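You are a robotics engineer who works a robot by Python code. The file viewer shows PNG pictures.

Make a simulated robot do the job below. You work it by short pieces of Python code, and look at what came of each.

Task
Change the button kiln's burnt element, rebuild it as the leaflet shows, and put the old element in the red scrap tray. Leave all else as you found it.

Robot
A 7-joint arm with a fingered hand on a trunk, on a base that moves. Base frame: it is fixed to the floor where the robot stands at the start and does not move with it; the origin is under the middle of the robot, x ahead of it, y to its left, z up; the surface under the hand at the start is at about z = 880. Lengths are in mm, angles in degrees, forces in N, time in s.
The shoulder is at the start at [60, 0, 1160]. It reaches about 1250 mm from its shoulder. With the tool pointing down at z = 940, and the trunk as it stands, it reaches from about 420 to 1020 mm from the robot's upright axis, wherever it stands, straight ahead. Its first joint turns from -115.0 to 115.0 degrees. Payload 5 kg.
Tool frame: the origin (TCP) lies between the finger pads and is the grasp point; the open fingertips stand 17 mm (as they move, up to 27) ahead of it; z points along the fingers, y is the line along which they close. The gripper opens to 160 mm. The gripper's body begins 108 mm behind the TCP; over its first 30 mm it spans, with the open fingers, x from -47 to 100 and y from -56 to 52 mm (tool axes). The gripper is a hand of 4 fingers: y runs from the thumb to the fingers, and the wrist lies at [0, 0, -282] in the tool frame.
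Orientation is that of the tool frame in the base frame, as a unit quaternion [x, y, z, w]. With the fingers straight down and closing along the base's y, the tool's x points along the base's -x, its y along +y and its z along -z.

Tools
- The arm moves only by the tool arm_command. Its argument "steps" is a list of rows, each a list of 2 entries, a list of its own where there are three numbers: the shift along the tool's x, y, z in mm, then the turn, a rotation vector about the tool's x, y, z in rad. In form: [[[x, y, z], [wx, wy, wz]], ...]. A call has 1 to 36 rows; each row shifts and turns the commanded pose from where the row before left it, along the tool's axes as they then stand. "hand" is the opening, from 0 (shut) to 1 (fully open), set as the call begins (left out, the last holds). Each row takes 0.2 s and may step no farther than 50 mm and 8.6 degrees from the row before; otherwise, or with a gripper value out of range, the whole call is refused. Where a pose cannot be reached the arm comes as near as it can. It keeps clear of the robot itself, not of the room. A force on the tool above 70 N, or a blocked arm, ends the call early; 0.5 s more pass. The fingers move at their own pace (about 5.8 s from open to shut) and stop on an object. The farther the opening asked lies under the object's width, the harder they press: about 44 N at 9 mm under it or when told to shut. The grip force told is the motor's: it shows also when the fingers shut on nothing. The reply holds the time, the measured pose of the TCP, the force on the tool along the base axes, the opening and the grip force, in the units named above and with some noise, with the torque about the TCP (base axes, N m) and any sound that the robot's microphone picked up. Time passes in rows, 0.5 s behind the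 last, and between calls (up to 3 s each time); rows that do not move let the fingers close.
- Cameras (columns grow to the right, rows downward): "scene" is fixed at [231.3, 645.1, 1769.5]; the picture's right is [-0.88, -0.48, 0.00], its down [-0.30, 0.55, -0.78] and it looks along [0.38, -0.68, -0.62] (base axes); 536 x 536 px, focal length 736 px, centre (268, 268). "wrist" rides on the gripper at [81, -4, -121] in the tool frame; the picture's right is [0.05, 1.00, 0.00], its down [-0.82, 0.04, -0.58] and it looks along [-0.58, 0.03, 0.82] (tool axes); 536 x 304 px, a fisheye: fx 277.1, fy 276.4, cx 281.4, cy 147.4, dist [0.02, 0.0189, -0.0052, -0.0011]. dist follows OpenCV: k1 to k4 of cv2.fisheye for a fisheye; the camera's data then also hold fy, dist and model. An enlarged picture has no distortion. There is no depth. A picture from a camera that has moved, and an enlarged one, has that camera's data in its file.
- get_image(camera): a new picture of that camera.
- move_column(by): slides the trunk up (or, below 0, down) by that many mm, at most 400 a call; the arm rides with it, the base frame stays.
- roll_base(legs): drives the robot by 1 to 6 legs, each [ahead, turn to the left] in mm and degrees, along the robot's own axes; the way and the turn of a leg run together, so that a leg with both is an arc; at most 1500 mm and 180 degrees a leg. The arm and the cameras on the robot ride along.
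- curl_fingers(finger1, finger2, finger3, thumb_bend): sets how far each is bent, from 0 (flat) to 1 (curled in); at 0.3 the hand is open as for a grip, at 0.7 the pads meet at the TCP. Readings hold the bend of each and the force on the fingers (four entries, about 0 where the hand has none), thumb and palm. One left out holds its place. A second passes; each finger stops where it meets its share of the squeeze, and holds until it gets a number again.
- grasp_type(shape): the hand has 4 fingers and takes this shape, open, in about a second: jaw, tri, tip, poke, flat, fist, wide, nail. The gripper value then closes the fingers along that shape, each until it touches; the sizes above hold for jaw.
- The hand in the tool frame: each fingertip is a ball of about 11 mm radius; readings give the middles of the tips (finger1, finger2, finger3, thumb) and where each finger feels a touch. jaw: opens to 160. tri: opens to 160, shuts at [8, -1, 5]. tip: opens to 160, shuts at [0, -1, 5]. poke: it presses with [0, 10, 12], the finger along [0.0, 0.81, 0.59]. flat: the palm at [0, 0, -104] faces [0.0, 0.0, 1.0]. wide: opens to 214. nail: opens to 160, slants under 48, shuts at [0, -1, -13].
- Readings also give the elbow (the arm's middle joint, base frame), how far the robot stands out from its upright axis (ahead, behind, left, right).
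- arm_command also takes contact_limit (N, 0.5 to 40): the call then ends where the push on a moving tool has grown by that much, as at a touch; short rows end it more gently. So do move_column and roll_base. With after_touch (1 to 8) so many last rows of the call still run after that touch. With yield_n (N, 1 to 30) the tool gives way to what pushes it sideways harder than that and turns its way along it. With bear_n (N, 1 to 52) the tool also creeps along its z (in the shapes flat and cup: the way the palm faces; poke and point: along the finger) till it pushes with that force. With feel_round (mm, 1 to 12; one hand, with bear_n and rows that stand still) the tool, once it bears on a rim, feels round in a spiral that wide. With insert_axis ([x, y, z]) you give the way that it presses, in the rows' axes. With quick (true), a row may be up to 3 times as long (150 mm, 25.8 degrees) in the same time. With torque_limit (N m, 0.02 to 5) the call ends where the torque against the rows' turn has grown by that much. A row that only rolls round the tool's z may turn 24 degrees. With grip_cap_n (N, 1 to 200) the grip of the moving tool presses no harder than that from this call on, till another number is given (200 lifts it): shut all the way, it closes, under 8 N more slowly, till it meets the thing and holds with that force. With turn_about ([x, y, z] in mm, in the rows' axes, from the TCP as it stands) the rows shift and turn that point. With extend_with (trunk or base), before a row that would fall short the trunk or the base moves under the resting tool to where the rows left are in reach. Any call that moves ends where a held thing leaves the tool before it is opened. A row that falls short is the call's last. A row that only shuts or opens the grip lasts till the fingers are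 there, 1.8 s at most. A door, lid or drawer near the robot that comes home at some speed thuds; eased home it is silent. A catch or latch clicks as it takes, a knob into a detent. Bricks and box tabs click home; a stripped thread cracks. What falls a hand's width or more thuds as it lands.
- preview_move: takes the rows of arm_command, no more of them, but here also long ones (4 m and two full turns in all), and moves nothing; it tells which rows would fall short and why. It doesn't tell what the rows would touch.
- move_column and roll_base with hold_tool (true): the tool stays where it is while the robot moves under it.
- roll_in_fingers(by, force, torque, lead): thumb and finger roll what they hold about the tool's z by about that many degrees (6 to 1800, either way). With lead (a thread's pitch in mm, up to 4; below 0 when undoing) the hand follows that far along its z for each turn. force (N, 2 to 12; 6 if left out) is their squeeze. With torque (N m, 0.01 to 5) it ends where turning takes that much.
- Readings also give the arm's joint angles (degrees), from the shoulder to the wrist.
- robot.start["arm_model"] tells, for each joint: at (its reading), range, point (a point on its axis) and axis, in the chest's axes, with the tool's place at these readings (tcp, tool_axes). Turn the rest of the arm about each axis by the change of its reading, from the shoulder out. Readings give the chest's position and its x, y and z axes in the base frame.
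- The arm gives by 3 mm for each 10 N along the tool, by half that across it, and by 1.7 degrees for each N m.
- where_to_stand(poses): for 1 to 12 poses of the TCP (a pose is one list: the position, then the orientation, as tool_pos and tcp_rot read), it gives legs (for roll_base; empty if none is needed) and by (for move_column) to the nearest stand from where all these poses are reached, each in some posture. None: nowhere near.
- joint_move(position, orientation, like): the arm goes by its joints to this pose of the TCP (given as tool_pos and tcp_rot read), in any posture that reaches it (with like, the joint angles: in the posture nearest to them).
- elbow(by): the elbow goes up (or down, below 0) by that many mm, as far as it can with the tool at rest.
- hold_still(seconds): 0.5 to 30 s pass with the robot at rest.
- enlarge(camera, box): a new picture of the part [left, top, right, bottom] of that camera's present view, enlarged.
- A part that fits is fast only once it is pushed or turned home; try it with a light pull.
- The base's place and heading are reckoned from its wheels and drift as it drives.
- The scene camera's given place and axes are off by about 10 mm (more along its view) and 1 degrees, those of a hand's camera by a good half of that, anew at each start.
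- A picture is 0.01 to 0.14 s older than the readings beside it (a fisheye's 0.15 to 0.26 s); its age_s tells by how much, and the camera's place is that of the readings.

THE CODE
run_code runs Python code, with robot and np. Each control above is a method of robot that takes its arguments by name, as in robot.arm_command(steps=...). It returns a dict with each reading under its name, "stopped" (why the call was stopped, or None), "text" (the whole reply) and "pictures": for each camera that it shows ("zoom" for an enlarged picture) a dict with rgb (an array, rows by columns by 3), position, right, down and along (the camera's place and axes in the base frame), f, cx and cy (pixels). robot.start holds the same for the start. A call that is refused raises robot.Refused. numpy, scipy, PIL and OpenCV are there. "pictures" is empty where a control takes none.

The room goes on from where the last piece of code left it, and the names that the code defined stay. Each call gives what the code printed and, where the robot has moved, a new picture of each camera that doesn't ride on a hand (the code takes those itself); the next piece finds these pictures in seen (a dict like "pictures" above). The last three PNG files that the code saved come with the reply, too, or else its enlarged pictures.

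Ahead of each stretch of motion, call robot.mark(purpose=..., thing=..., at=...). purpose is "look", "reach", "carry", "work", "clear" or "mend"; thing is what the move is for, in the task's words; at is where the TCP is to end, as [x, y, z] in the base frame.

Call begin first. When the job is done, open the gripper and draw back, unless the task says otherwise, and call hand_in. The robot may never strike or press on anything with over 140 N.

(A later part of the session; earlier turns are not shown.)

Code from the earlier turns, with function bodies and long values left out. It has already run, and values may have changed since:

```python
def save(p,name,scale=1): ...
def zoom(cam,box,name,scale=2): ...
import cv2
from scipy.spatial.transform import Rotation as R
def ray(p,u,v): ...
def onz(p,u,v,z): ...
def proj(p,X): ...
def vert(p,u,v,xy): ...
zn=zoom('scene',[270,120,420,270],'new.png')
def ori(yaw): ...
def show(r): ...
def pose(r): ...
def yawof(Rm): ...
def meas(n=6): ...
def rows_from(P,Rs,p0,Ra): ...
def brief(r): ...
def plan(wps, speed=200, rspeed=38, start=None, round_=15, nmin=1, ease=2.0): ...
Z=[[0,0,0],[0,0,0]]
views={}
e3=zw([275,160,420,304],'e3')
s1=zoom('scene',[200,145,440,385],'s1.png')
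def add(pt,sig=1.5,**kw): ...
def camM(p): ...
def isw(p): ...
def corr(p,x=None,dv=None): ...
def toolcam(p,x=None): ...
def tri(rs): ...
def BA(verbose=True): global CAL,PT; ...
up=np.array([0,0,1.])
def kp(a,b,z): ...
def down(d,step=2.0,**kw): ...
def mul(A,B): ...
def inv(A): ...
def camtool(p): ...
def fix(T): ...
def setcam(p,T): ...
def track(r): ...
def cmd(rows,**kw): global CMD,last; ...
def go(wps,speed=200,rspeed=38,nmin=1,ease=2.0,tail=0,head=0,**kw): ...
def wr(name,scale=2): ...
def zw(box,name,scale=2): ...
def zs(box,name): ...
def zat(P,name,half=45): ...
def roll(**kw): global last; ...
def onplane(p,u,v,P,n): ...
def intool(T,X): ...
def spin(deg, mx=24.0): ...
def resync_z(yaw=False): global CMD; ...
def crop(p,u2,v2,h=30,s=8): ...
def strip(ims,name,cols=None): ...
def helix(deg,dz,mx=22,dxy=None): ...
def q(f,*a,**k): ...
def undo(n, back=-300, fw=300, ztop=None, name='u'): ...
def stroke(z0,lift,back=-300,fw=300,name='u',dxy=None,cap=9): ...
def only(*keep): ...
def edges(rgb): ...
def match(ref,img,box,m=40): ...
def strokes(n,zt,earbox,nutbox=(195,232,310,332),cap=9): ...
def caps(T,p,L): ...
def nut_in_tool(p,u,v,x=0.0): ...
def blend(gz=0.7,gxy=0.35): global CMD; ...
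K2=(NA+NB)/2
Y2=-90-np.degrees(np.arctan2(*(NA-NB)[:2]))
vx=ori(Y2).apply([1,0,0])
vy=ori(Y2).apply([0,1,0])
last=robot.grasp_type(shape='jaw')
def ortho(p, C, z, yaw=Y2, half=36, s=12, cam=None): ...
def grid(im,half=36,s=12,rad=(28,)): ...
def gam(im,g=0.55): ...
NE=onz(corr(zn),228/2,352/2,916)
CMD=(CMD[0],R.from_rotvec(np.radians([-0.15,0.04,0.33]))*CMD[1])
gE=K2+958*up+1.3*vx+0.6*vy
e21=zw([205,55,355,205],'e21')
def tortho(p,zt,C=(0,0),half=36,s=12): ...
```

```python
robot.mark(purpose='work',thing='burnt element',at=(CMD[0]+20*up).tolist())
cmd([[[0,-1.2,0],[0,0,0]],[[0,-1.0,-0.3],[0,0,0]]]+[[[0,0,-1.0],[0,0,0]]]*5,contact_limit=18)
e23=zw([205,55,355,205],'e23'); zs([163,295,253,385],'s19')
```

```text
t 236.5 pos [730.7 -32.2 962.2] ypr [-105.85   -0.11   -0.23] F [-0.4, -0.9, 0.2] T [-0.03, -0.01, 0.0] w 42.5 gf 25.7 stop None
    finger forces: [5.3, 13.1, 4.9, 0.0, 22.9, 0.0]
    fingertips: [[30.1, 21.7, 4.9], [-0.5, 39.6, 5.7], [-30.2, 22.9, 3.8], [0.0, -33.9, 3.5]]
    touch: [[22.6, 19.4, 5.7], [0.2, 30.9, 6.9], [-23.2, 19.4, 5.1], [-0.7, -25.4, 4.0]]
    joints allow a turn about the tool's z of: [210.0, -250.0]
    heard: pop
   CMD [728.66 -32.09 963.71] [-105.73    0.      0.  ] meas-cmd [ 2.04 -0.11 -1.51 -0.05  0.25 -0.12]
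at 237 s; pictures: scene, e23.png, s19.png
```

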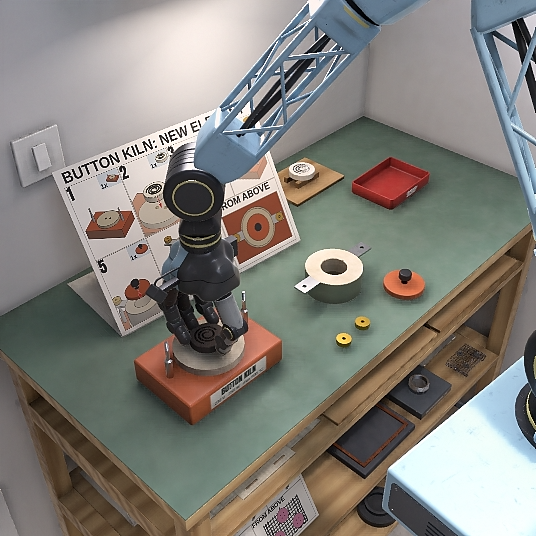

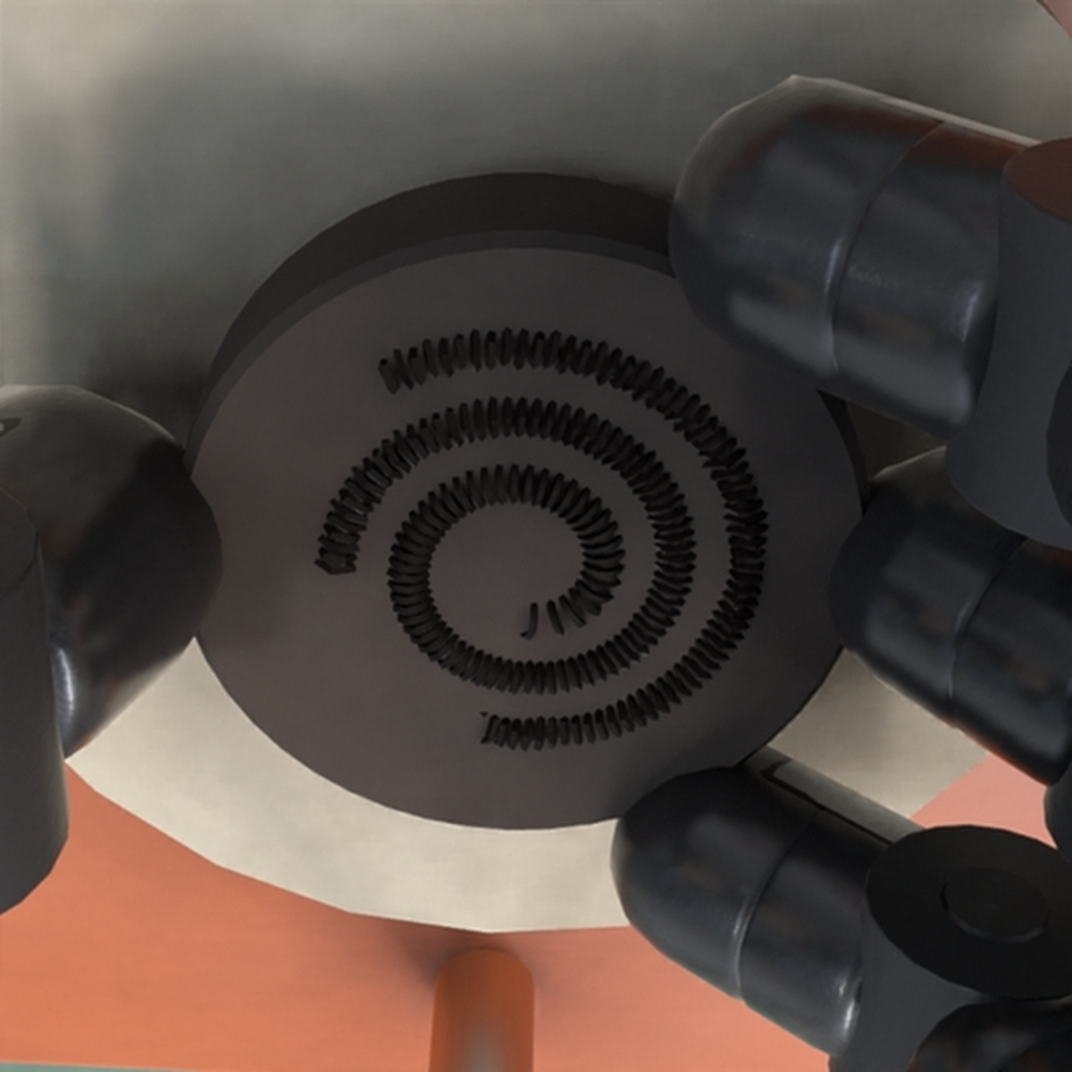

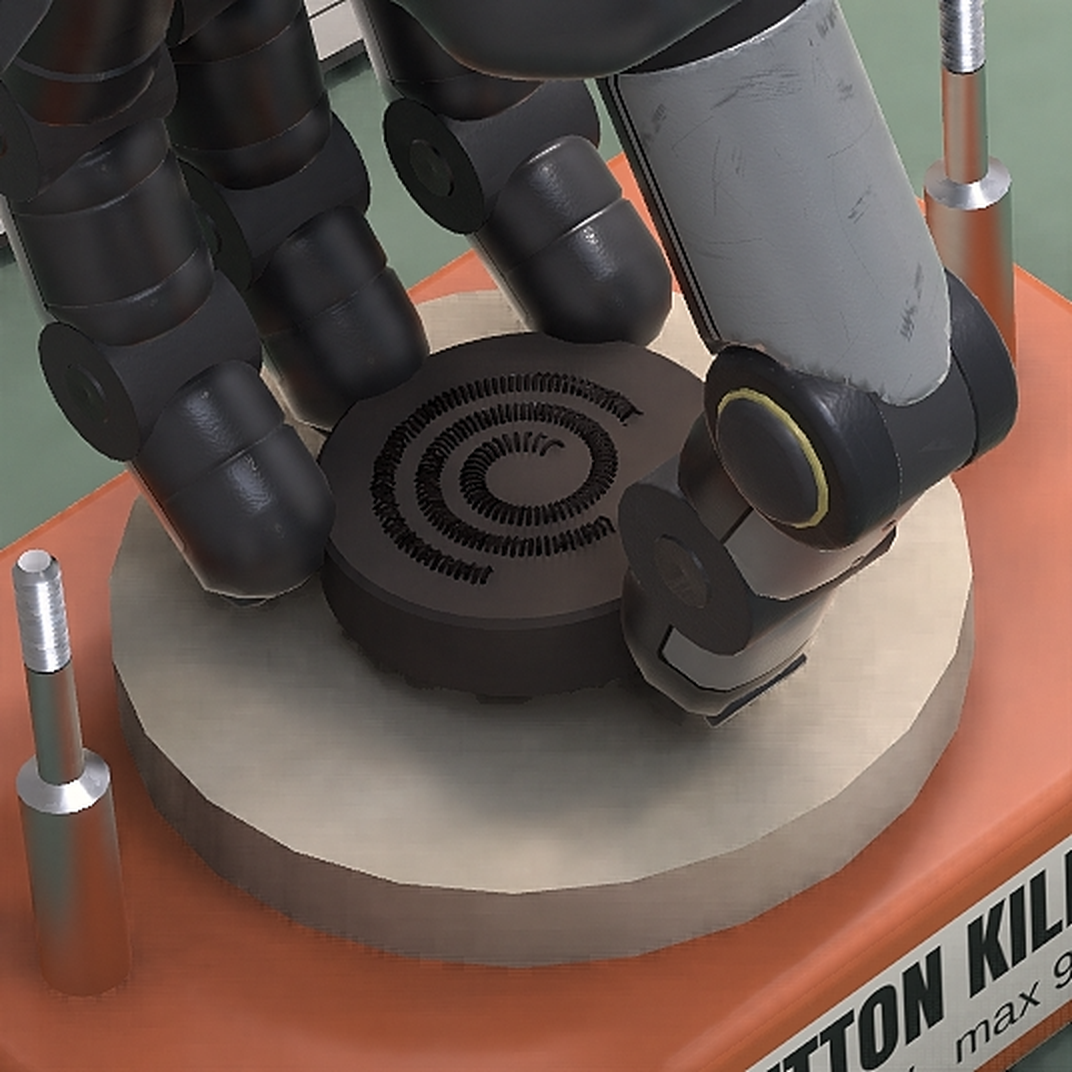

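```python
oldref=views['e23']; old_pop=CMD
TC=[tri([ray(corr(e3),a[0]/2,a[1]/2),ray(corr(s1),b[0]/2,b[1]/2)]) for a,b in [((103,745),(857,249)),((384,750),(677,166)),((336,930),(851,52)),((87,926),(1029,123))]]
for t in TC: print(t)
TC=np.array([onz(corr(s1),u/2,v/2,910) for u,v in [(857,249),(677,166),(851,52),(1029,123)]]); print(TC,TC.mean(0),np.linalg.norm(TC[0]-TC[1]),np.linalg.norm(TC[1]-TC[2]),np.degrees(np.arctan2(*(TC[0]+TC[1]-TC[2]-TC[3])[:2])))
print(vert(corr(s1),851/2,291/2,TC[0]))
```

```text
[ 642.34 -599.5   910.25]
[ 748.99 -633.71  905.09]
[ 716.1  -778.97  904.82]
[ 609.62 -746.27  909.44]
[[ 642.9  -601.08  910.  ]
 [ 746.86 -628.12  910.  ]
 [ 713.2  -770.38  910.  ]
 [ 609.94 -746.85  910.  ]] [ 678.23 -686.61  910.  ] 107.42379517671682 146.1898356992299 13.022357329764082
[ 643.44 -600.91  886.23]
at 237 s; pictures: none, as the robot has not moved
```

```python
tray=np.array([679,-689,912.]); YT=-13
robot.mark(purpose='carry',thing='burnt element',at=tray.tolist())
p0=CMD[0]; b=np.r_[p0[:2],0]; d=np.r_[tray[:2],0]-b
go([(p0+12*up,Y2,35),(b+1040*up,Y2,150),(b+0.1*d+1060*up,Y2+10),(b+0.5*d+1040*up,-58),(b+0.97*d+975*up,YT),(tray+30*up,YT,120)],speed=230,rspeed=40); blend()
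e24=zw([130,0,430,300],'e24'); zs([163,295,253,385],'s20'); zs([340,130,440,230],'s21')
```

```text
t 241.4 pos [ 678.5 -688.9  942.7] ypr [-13.33   0.01   0.11] F [-0.2, -0.3, -0.1] T [0.01, -0.02, 0.01] w 42.5 gf 25.7 stop None
    finger forces: [5.4, 13.6, 4.7, 0.0, 23.3, 0.1]
    fingertips: [[30.1, 21.7, 4.9], [-0.5, 39.6, 5.7], [-30.0, 23.3, 4.8], [0.0, -33.9, 3.5]]
    touch: [[23.5, 18.2, 6.3], [-0.2, 31.0, 7.4], [-22.7, 19.2, 5.0], [-0.1, -25.0, 3.8]]
    joints allow a turn about the tool's z of: [330.0, -80.0]
   CMD [ 679. -689.  942.] [-13.   0.   0.] meas-cmd [-0.5   0.1   0.7   0.11 -0.01 -0.33]
   blend e [-1.29 -0.2   0.49] cam-meas [-1.58 -0.6  -0.42]
at 241 s; pictures: scene, e24.png, s20.png, s21.png
```

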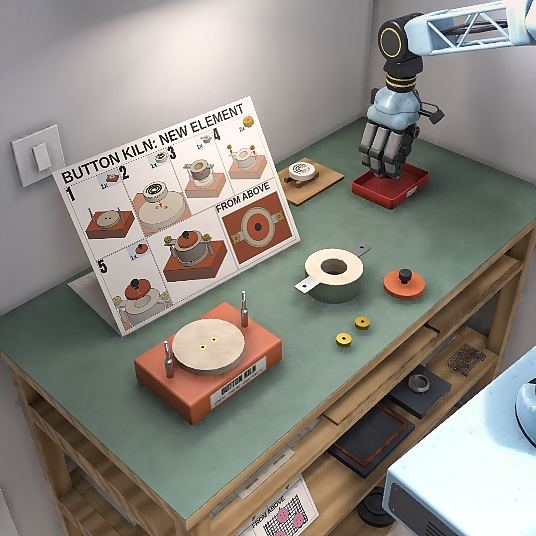

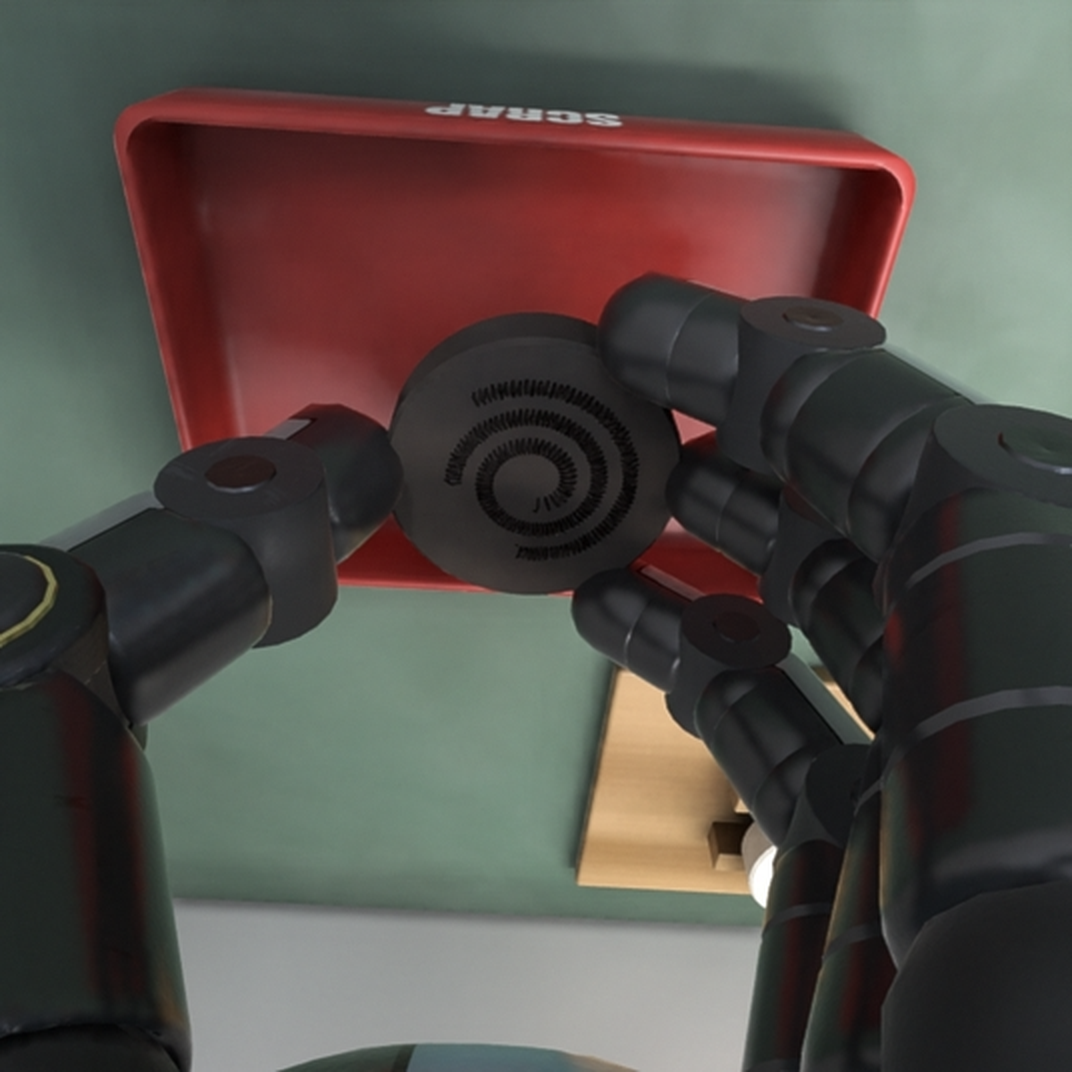

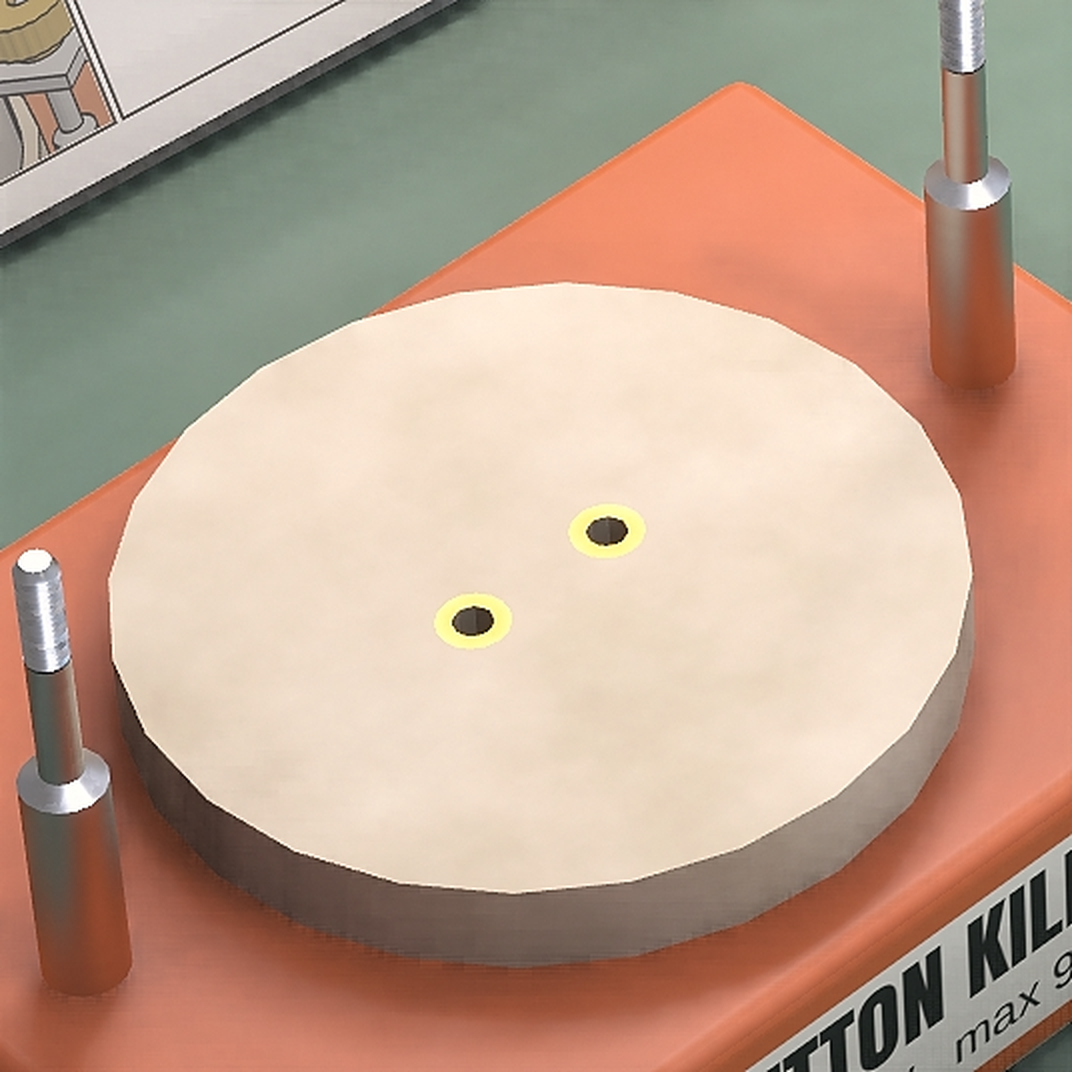

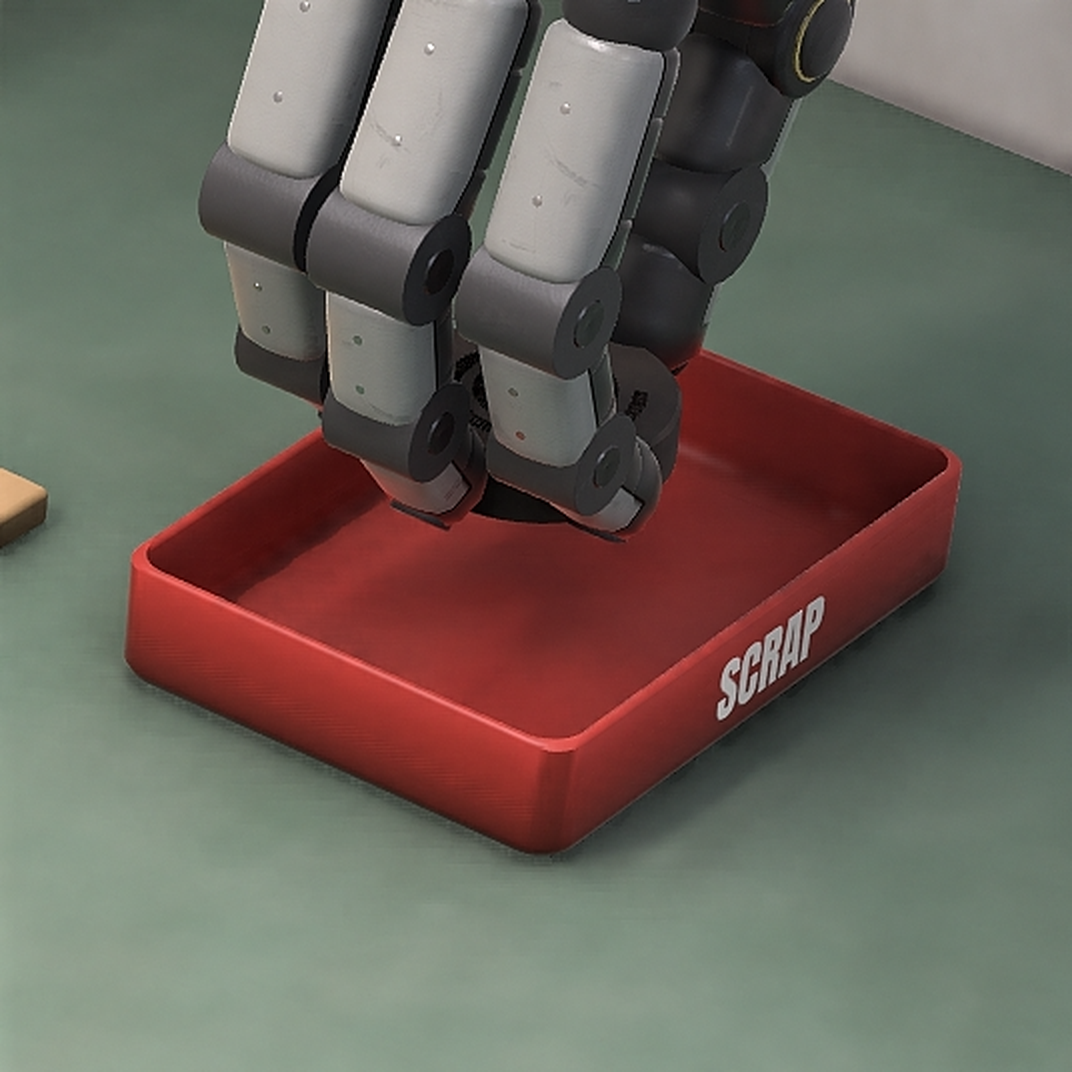

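```python
c=corr(e24)
Q=[intool(CMD,onz(c,u/2,v/2,907.5)) for u,v in [(125,118),(907,170),(400,584),(188,445)]]
for x in Q: print(x)
S=[onz(corr(views['s20']),u/2,v/2,942.3) for u,v in [(472.5,621),(607,531)]]; print(S,(S[0]+S[1])/2,np.linalg.norm(S[0]-S[1]),np.degrees(np.arctan2(*(S[0]-S[1])[:2])))
dx=((Q[0][0]+Q[1][0])/2+Q[2][0])/2; dy=(Q[0][1]+Q[1][1])/2; print(dx,dy)
assert abs(dx)<6 and abs(dy)<8
cmd([[[dx/3,dy/3,4.5],[0,0,0]]]*3+[[[0,0,4],[0,0,0]]]*2+[[[0,0,2],[0,0,0]]]*11,contact_limit=2.5)
if last['stopped'] and CMD[0][2]<918:
    robot.mark(purpose='clear',thing='burnt element',at=(CMD[0]+40*up).tolist())
    q(cmd,[Z],hand=0.44)
e25=zw([130,0,430,300],'e25'); zs([340,130,440,230],'s22')
```

```text
[ 52.45 -76.09  34.84]
[52.8  69.45 34.84]
[-54.7  -30.03  34.84]
[-16.17 -77.52  34.84]
[array([734.8, -21.5, 942.3]), array([728.27, -44.45, 942.3 ])] [731.54 -32.97 942.3 ] 23.855256467662578 15.904656530563607
-1.0374202821361571 -3.315825708376373
t 244.1 pos [ 677.9 -692.5  913.6] ypr [-13.33  -0.1    0.13] F [0.3, 0.6, 1.9] T [0.0, -0.03, 0.03] w 42.5 gf 26.2 stop stopped in row 11: the force on the tool changed by as much as was asked; the commanded pose now lies on the row's line, as far along as the tool got
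    finger forces: [5.6, 14.1, 4.9, 0.1, 23.9, 0.1]
    fingertips: [[30.1, 21.7, 4.9], [0.7, 38.3, 6.2], [-30.0, 23.3, 4.8], [0.0, -33.9, 3.5]]
    touch: [[23.0, 19.5, 5.7], [-0.2, 30.7, 6.1], [-23.0, 19.0, 5.3], [-0.1, -24.6, 3.8]]
    joints allow a turn about the tool's z of: [330.0, -80.0]
    stopped in row 11: the force on the tool changed by as much as was asked; the commanded pose now lies on the row's line, as far along as the tool got
   cam-cmd [-3.6  -1.94 -0.16]
   CMD [ 678.81 -692.53  913.44] [-13.   0.   0.] meas-cmd [-0.91  0.03  0.16  0.1  -0.13 -0.33]
t 245.9 z 913.4 yaw -13 e [-0.91  0.03 -0.14] F [0.07, 0.05, 0.86] Tz 0.0 w 71.4 gf 0.1 stop None []
at 246 s; pictures: scene, e25.png, s22.png
```

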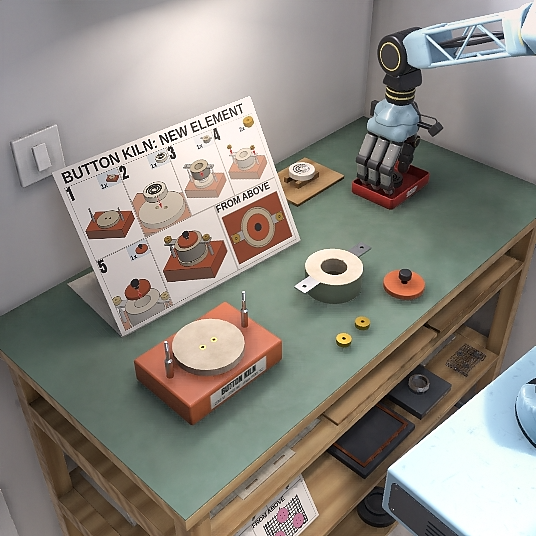

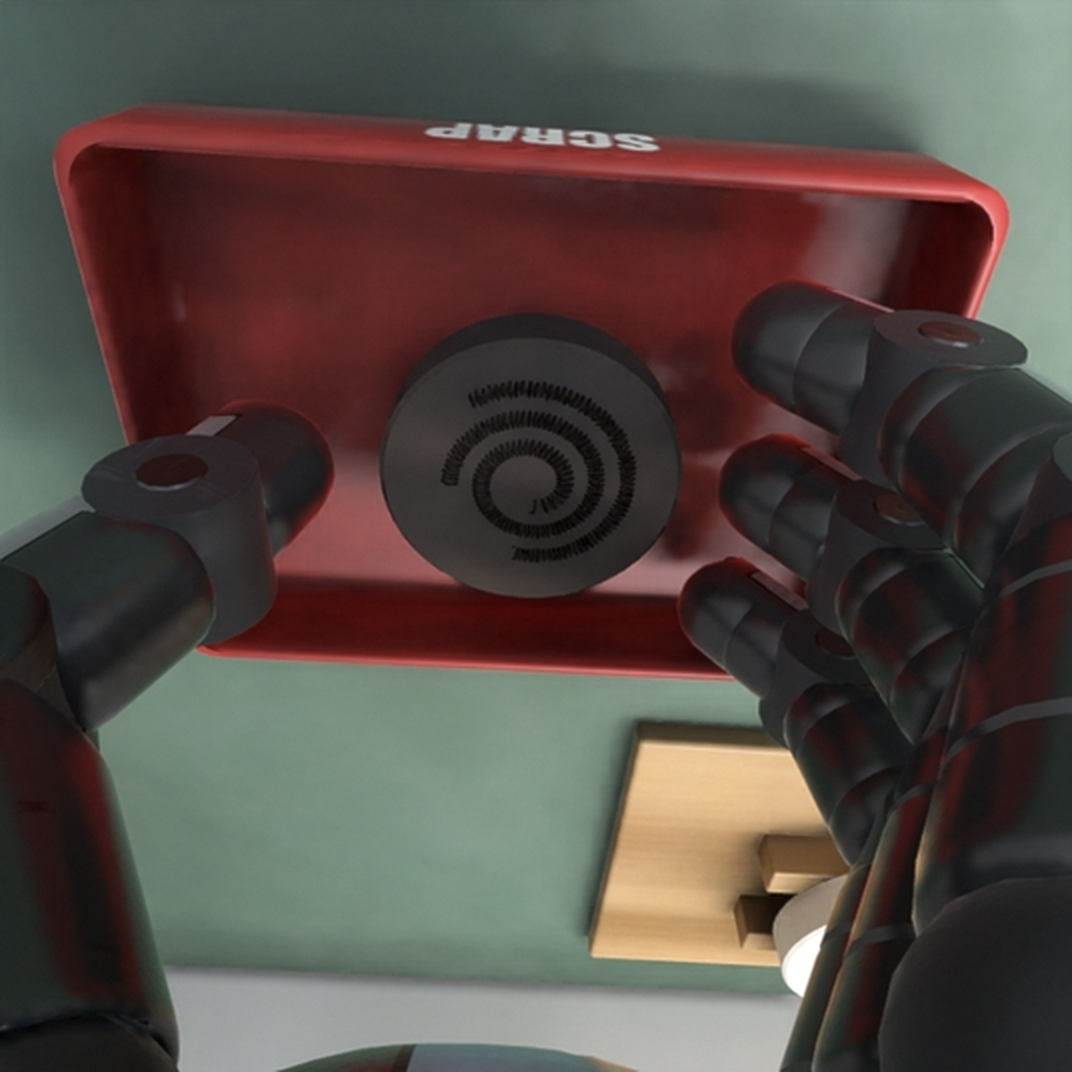

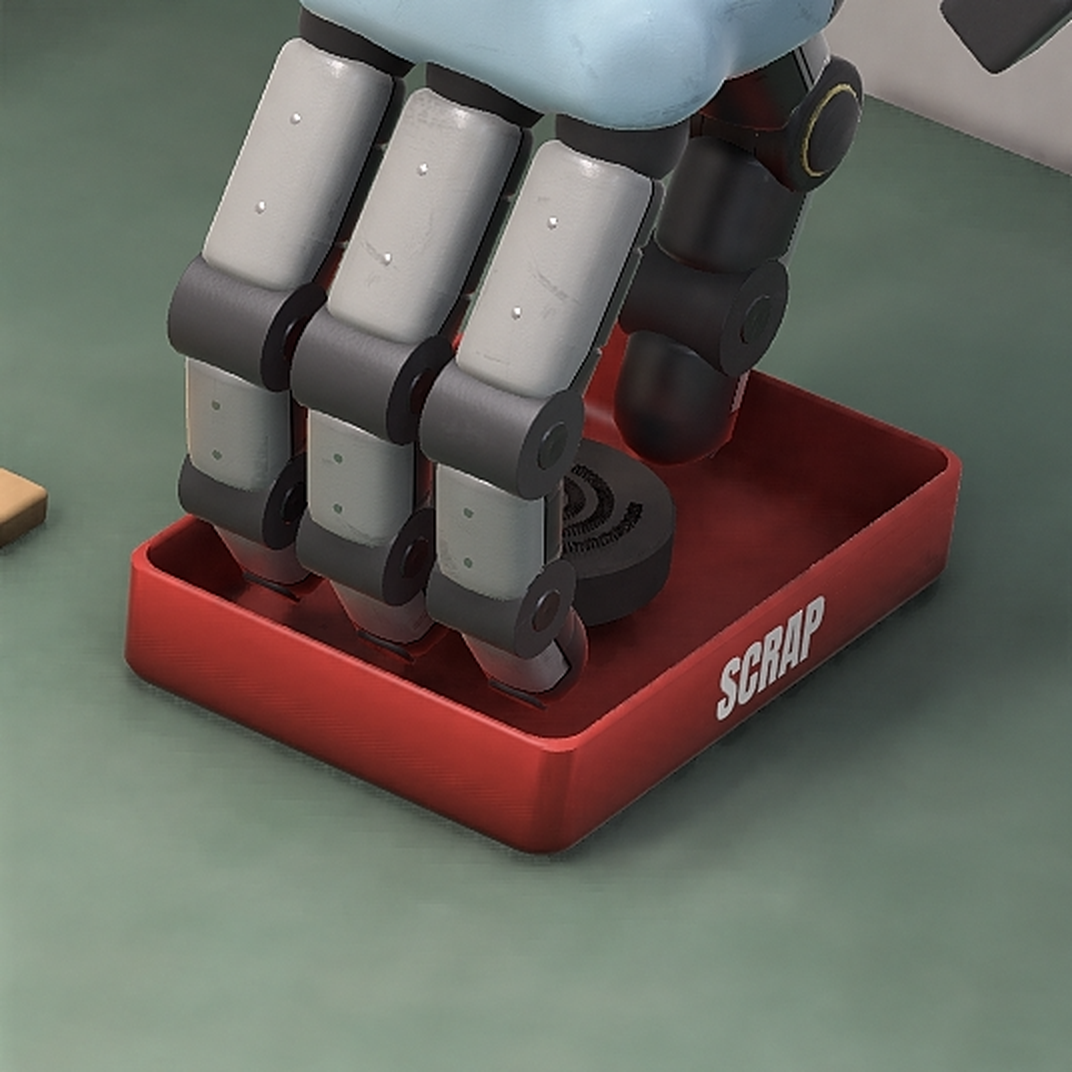

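```python
c=corr(e25)
W=[onz(c,u/2,v/2,882.5) for u,v in [(175,965),(780,996)]]
for w_ in W: print(w_,(w_-NE)@vy)
print([(onz(corr(zn),u/2,v/2,882.5)-NE)@vy for u,v in [(36,315),(605,2)]])
print(tri([ray(c,590/2,955/2),ray(corr(zn),252/2,267/2)]),tri([ray(c,637/2,738/2),ray(corr(zn),533/2,400/2)]))
print(caps(e21['cmd'],views['s17'],[((320,112),-18),((150,217),12)]))
print(caps(CMD,views['s22'],[((550,445),43),((547,610),42)]))
n=np.cross(PT['C']-PT['A'],PT['B']-PT['A']); n/=np.linalg.norm(n)
print(onplane(corr(views['leaf']),825/2,24/2,PT['A'],n))
```

```text
[ 895.58 -870.99  882.5 ] 101.28579867479553
[ 958.69 -636.13  882.5 ] 98.37249298929854
[np.float64(98.28319867448069), np.float64(103.9990122799848)]
[ 898.93 -707.16  889.88] [ 785.03 -678.61  887.38]
[array([-18.  ,  60.58, -18.42]), array([ 12.  ,  60.29, -18.89])]
[array([ 43.  ,  75.3 , -59.86]), array([ 42.  ,  68.08, -18.83])]
[ 900.   -464.67 1146.9 ]
at 246 s; pictures: none, as the robot has not moved
```

```python
gN=np.r_[NE[:2],917]-1.0*vy
robot.mark(purpose='reach',thing='new element',at=gN.tolist())
CMD=(CMD[0]+[-1.0,-0.3,0],CMD[1])
p0=CMD[0]
go([(p0+35*up,YT,100),(p0+65*up+25*vy,YT-15),(gN+62*up-32*vy,Y2+3),(gN+42*up-5*vy,Y2,90)],speed=200,rspeed=65,quick=True); blend()
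e26=zw([205,30,355,180],'e26'); wr('w6'); zs([250,100,400,250],'s23')
strip([grid(ortho(e26,NE,916),rad=(28,29))],'o.png'); only('e26','s23'); print(last['joint angles'])
```

```text
t 248.9 pos [ 856.9 -613.9  959. ] ypr [-105.94   -0.09   -0.07] F [-0.6, -0.4, 0.9] T [0.03, 0.02, 0.06] w 70.9 gf 0.1 stop None
    finger forces: [0.2, 0.1, 0.0, 0.0, 0.1, 0.1]
    fingertips: [[30.2, 45.6, 6.1], [-0.4, 46.1, 6.4], [-30.7, 45.6, 5.4], [0.5, -47.3, 4.4]]
    joints allow a turn about the tool's z of: [210.0, -170.0]
   CMD [ 856.25 -614.82  959.  ] [-105.73    0.      0.  ] meas-cmd [ 0.65  0.92  0.   -0.07  0.09 -0.21]
   blend e [ 0.17  0.84 -0.52] cam-meas [-0.96 -0.16 -1.04]
[35.6, 61.7, 34.8, 56.7, -32.5, 70.0, -9.1]
at 249 s; pictures: scene, e26.png, s23.png, o.png
```

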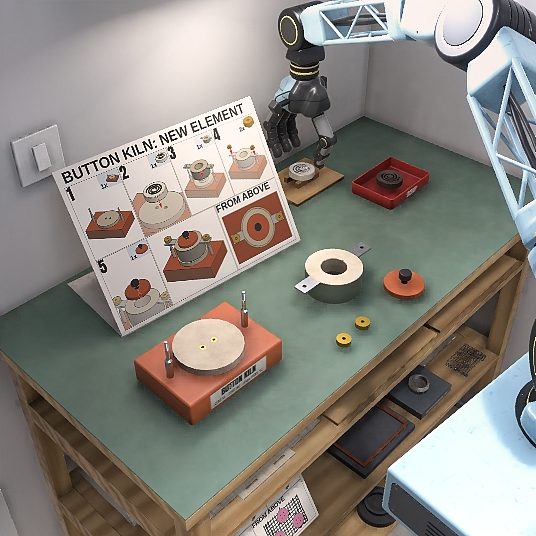

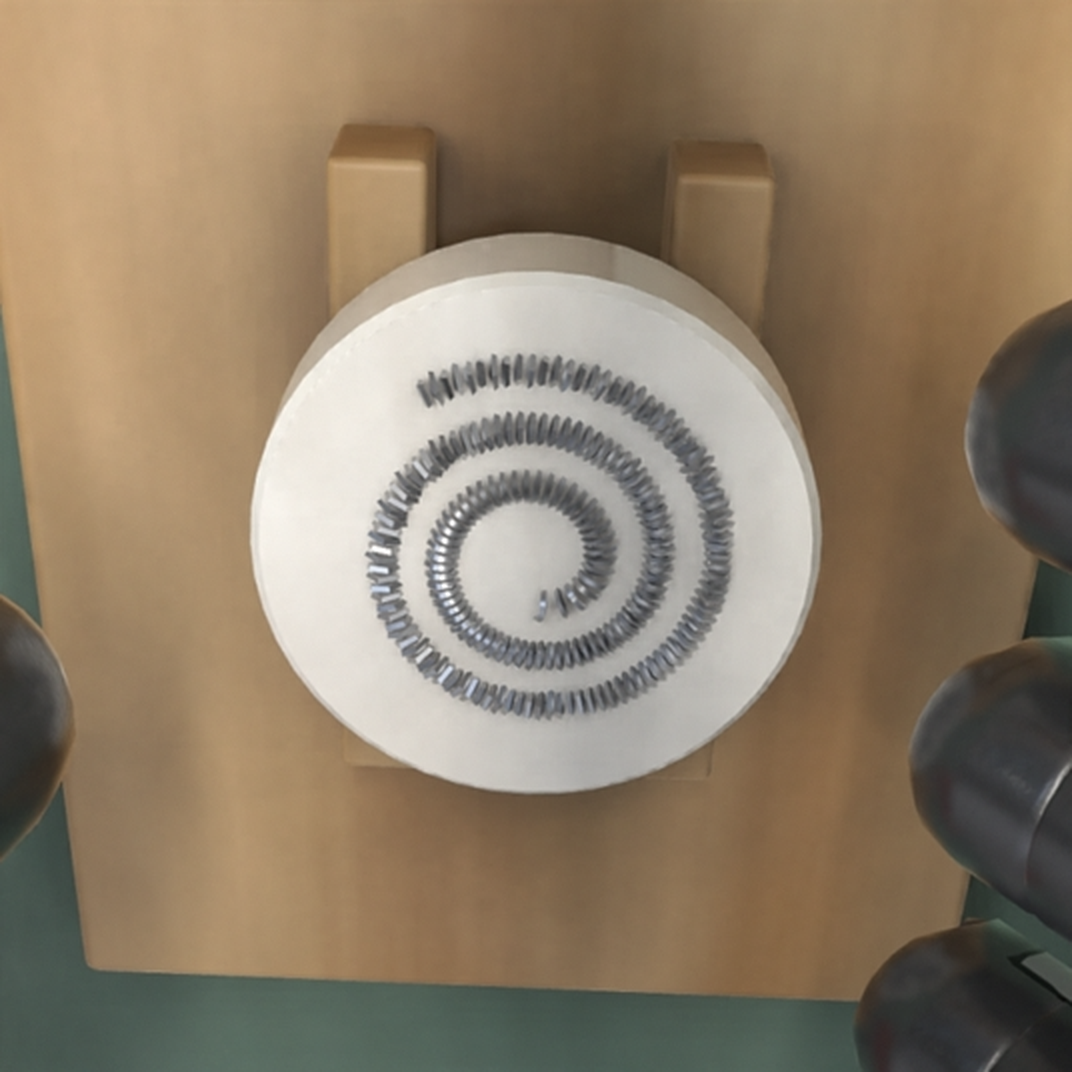

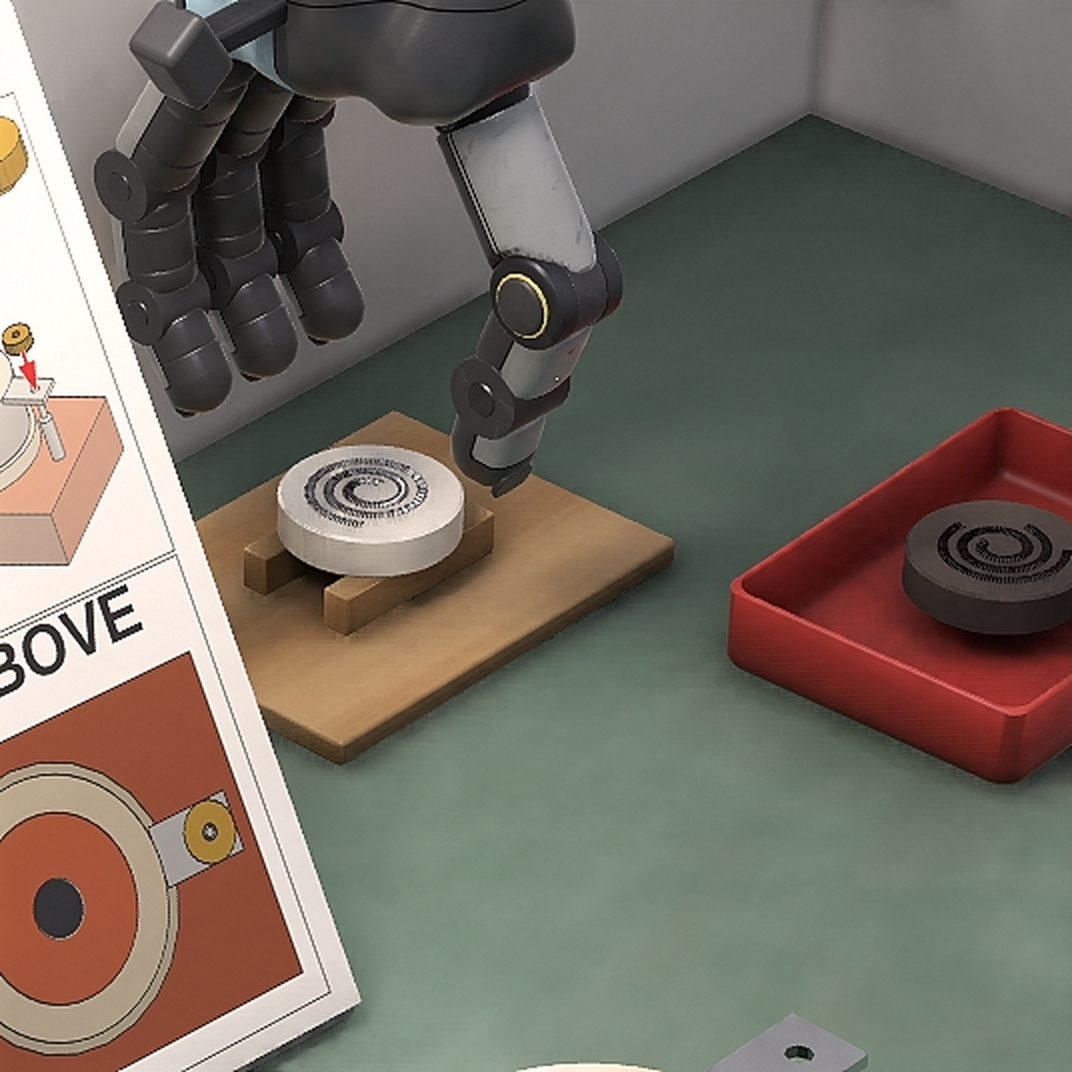

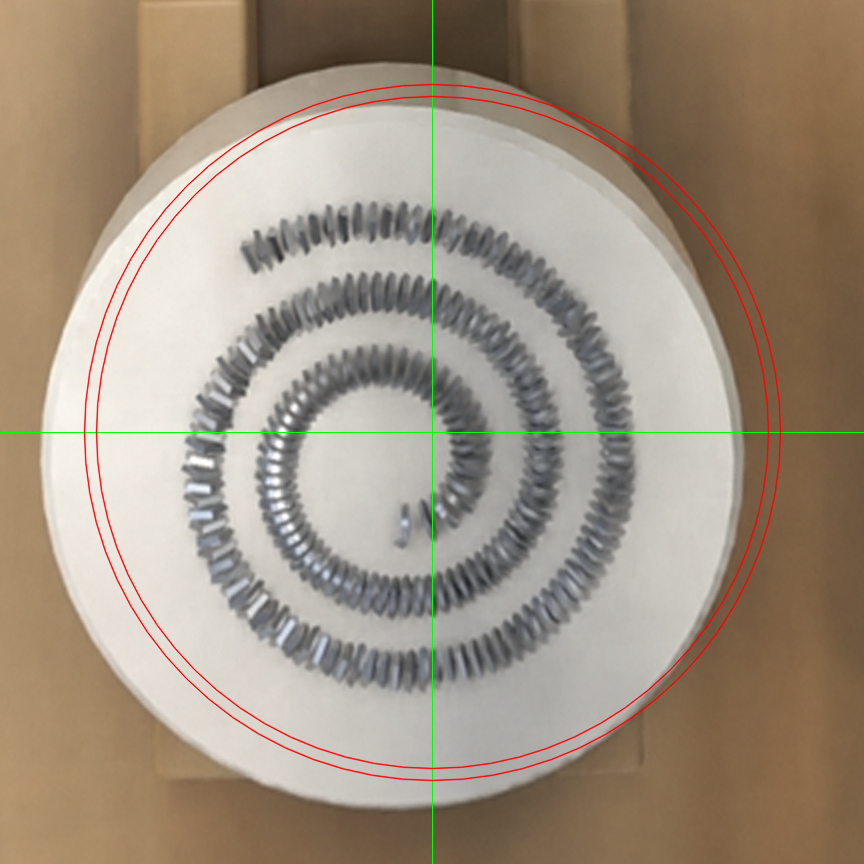

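```python
gN=np.r_[NE[:2],922.0]+(-1.0)*vx+(-3.3-0.5)*vy
go([(gN+20*up,Y2),(gN,Y2)],speed=50); blend(0.5,0.2)
e27=zw([205,55,355,205],'e27'); zs([260,125,350,215],'s24')
strip([grid(gam(tortho(e21,2.0)),rad=(27.5,28.5)),grid(tortho(e27,2.0),rad=(27.5,28.5))],'o.png')
```

```text
t 250.6 pos [ 858.2 -615.3  922.1] ypr [-105.69   -0.11   -0.23] F [0.0, -0.8, -1.0] T [0.02, 0.01, 0.04] w 70.9 gf 0.1 stop None
    finger forces: [0.1, 0.0, 0.0, 0.0, 0.0, 0.1]
    fingertips: [[30.2, 45.6, 6.1], [-0.4, 46.1, 6.4], [-30.7, 45.6, 5.4], [0.5, -47.3, 4.4]]
    joints allow a turn about the tool's z of: [210.0, -170.0]
   CMD [ 858.1  -616.38  922.  ] [-105.73    0.      0.  ] meas-cmd [ 0.1   1.08  0.1  -0.05  0.25  0.04]
   blend e [-0.58  0.56  0.01] cam-meas [-1.35 -1.04 -0.18]
at 251 s; pictures: scene, e27.png, s24.png, o.png
```

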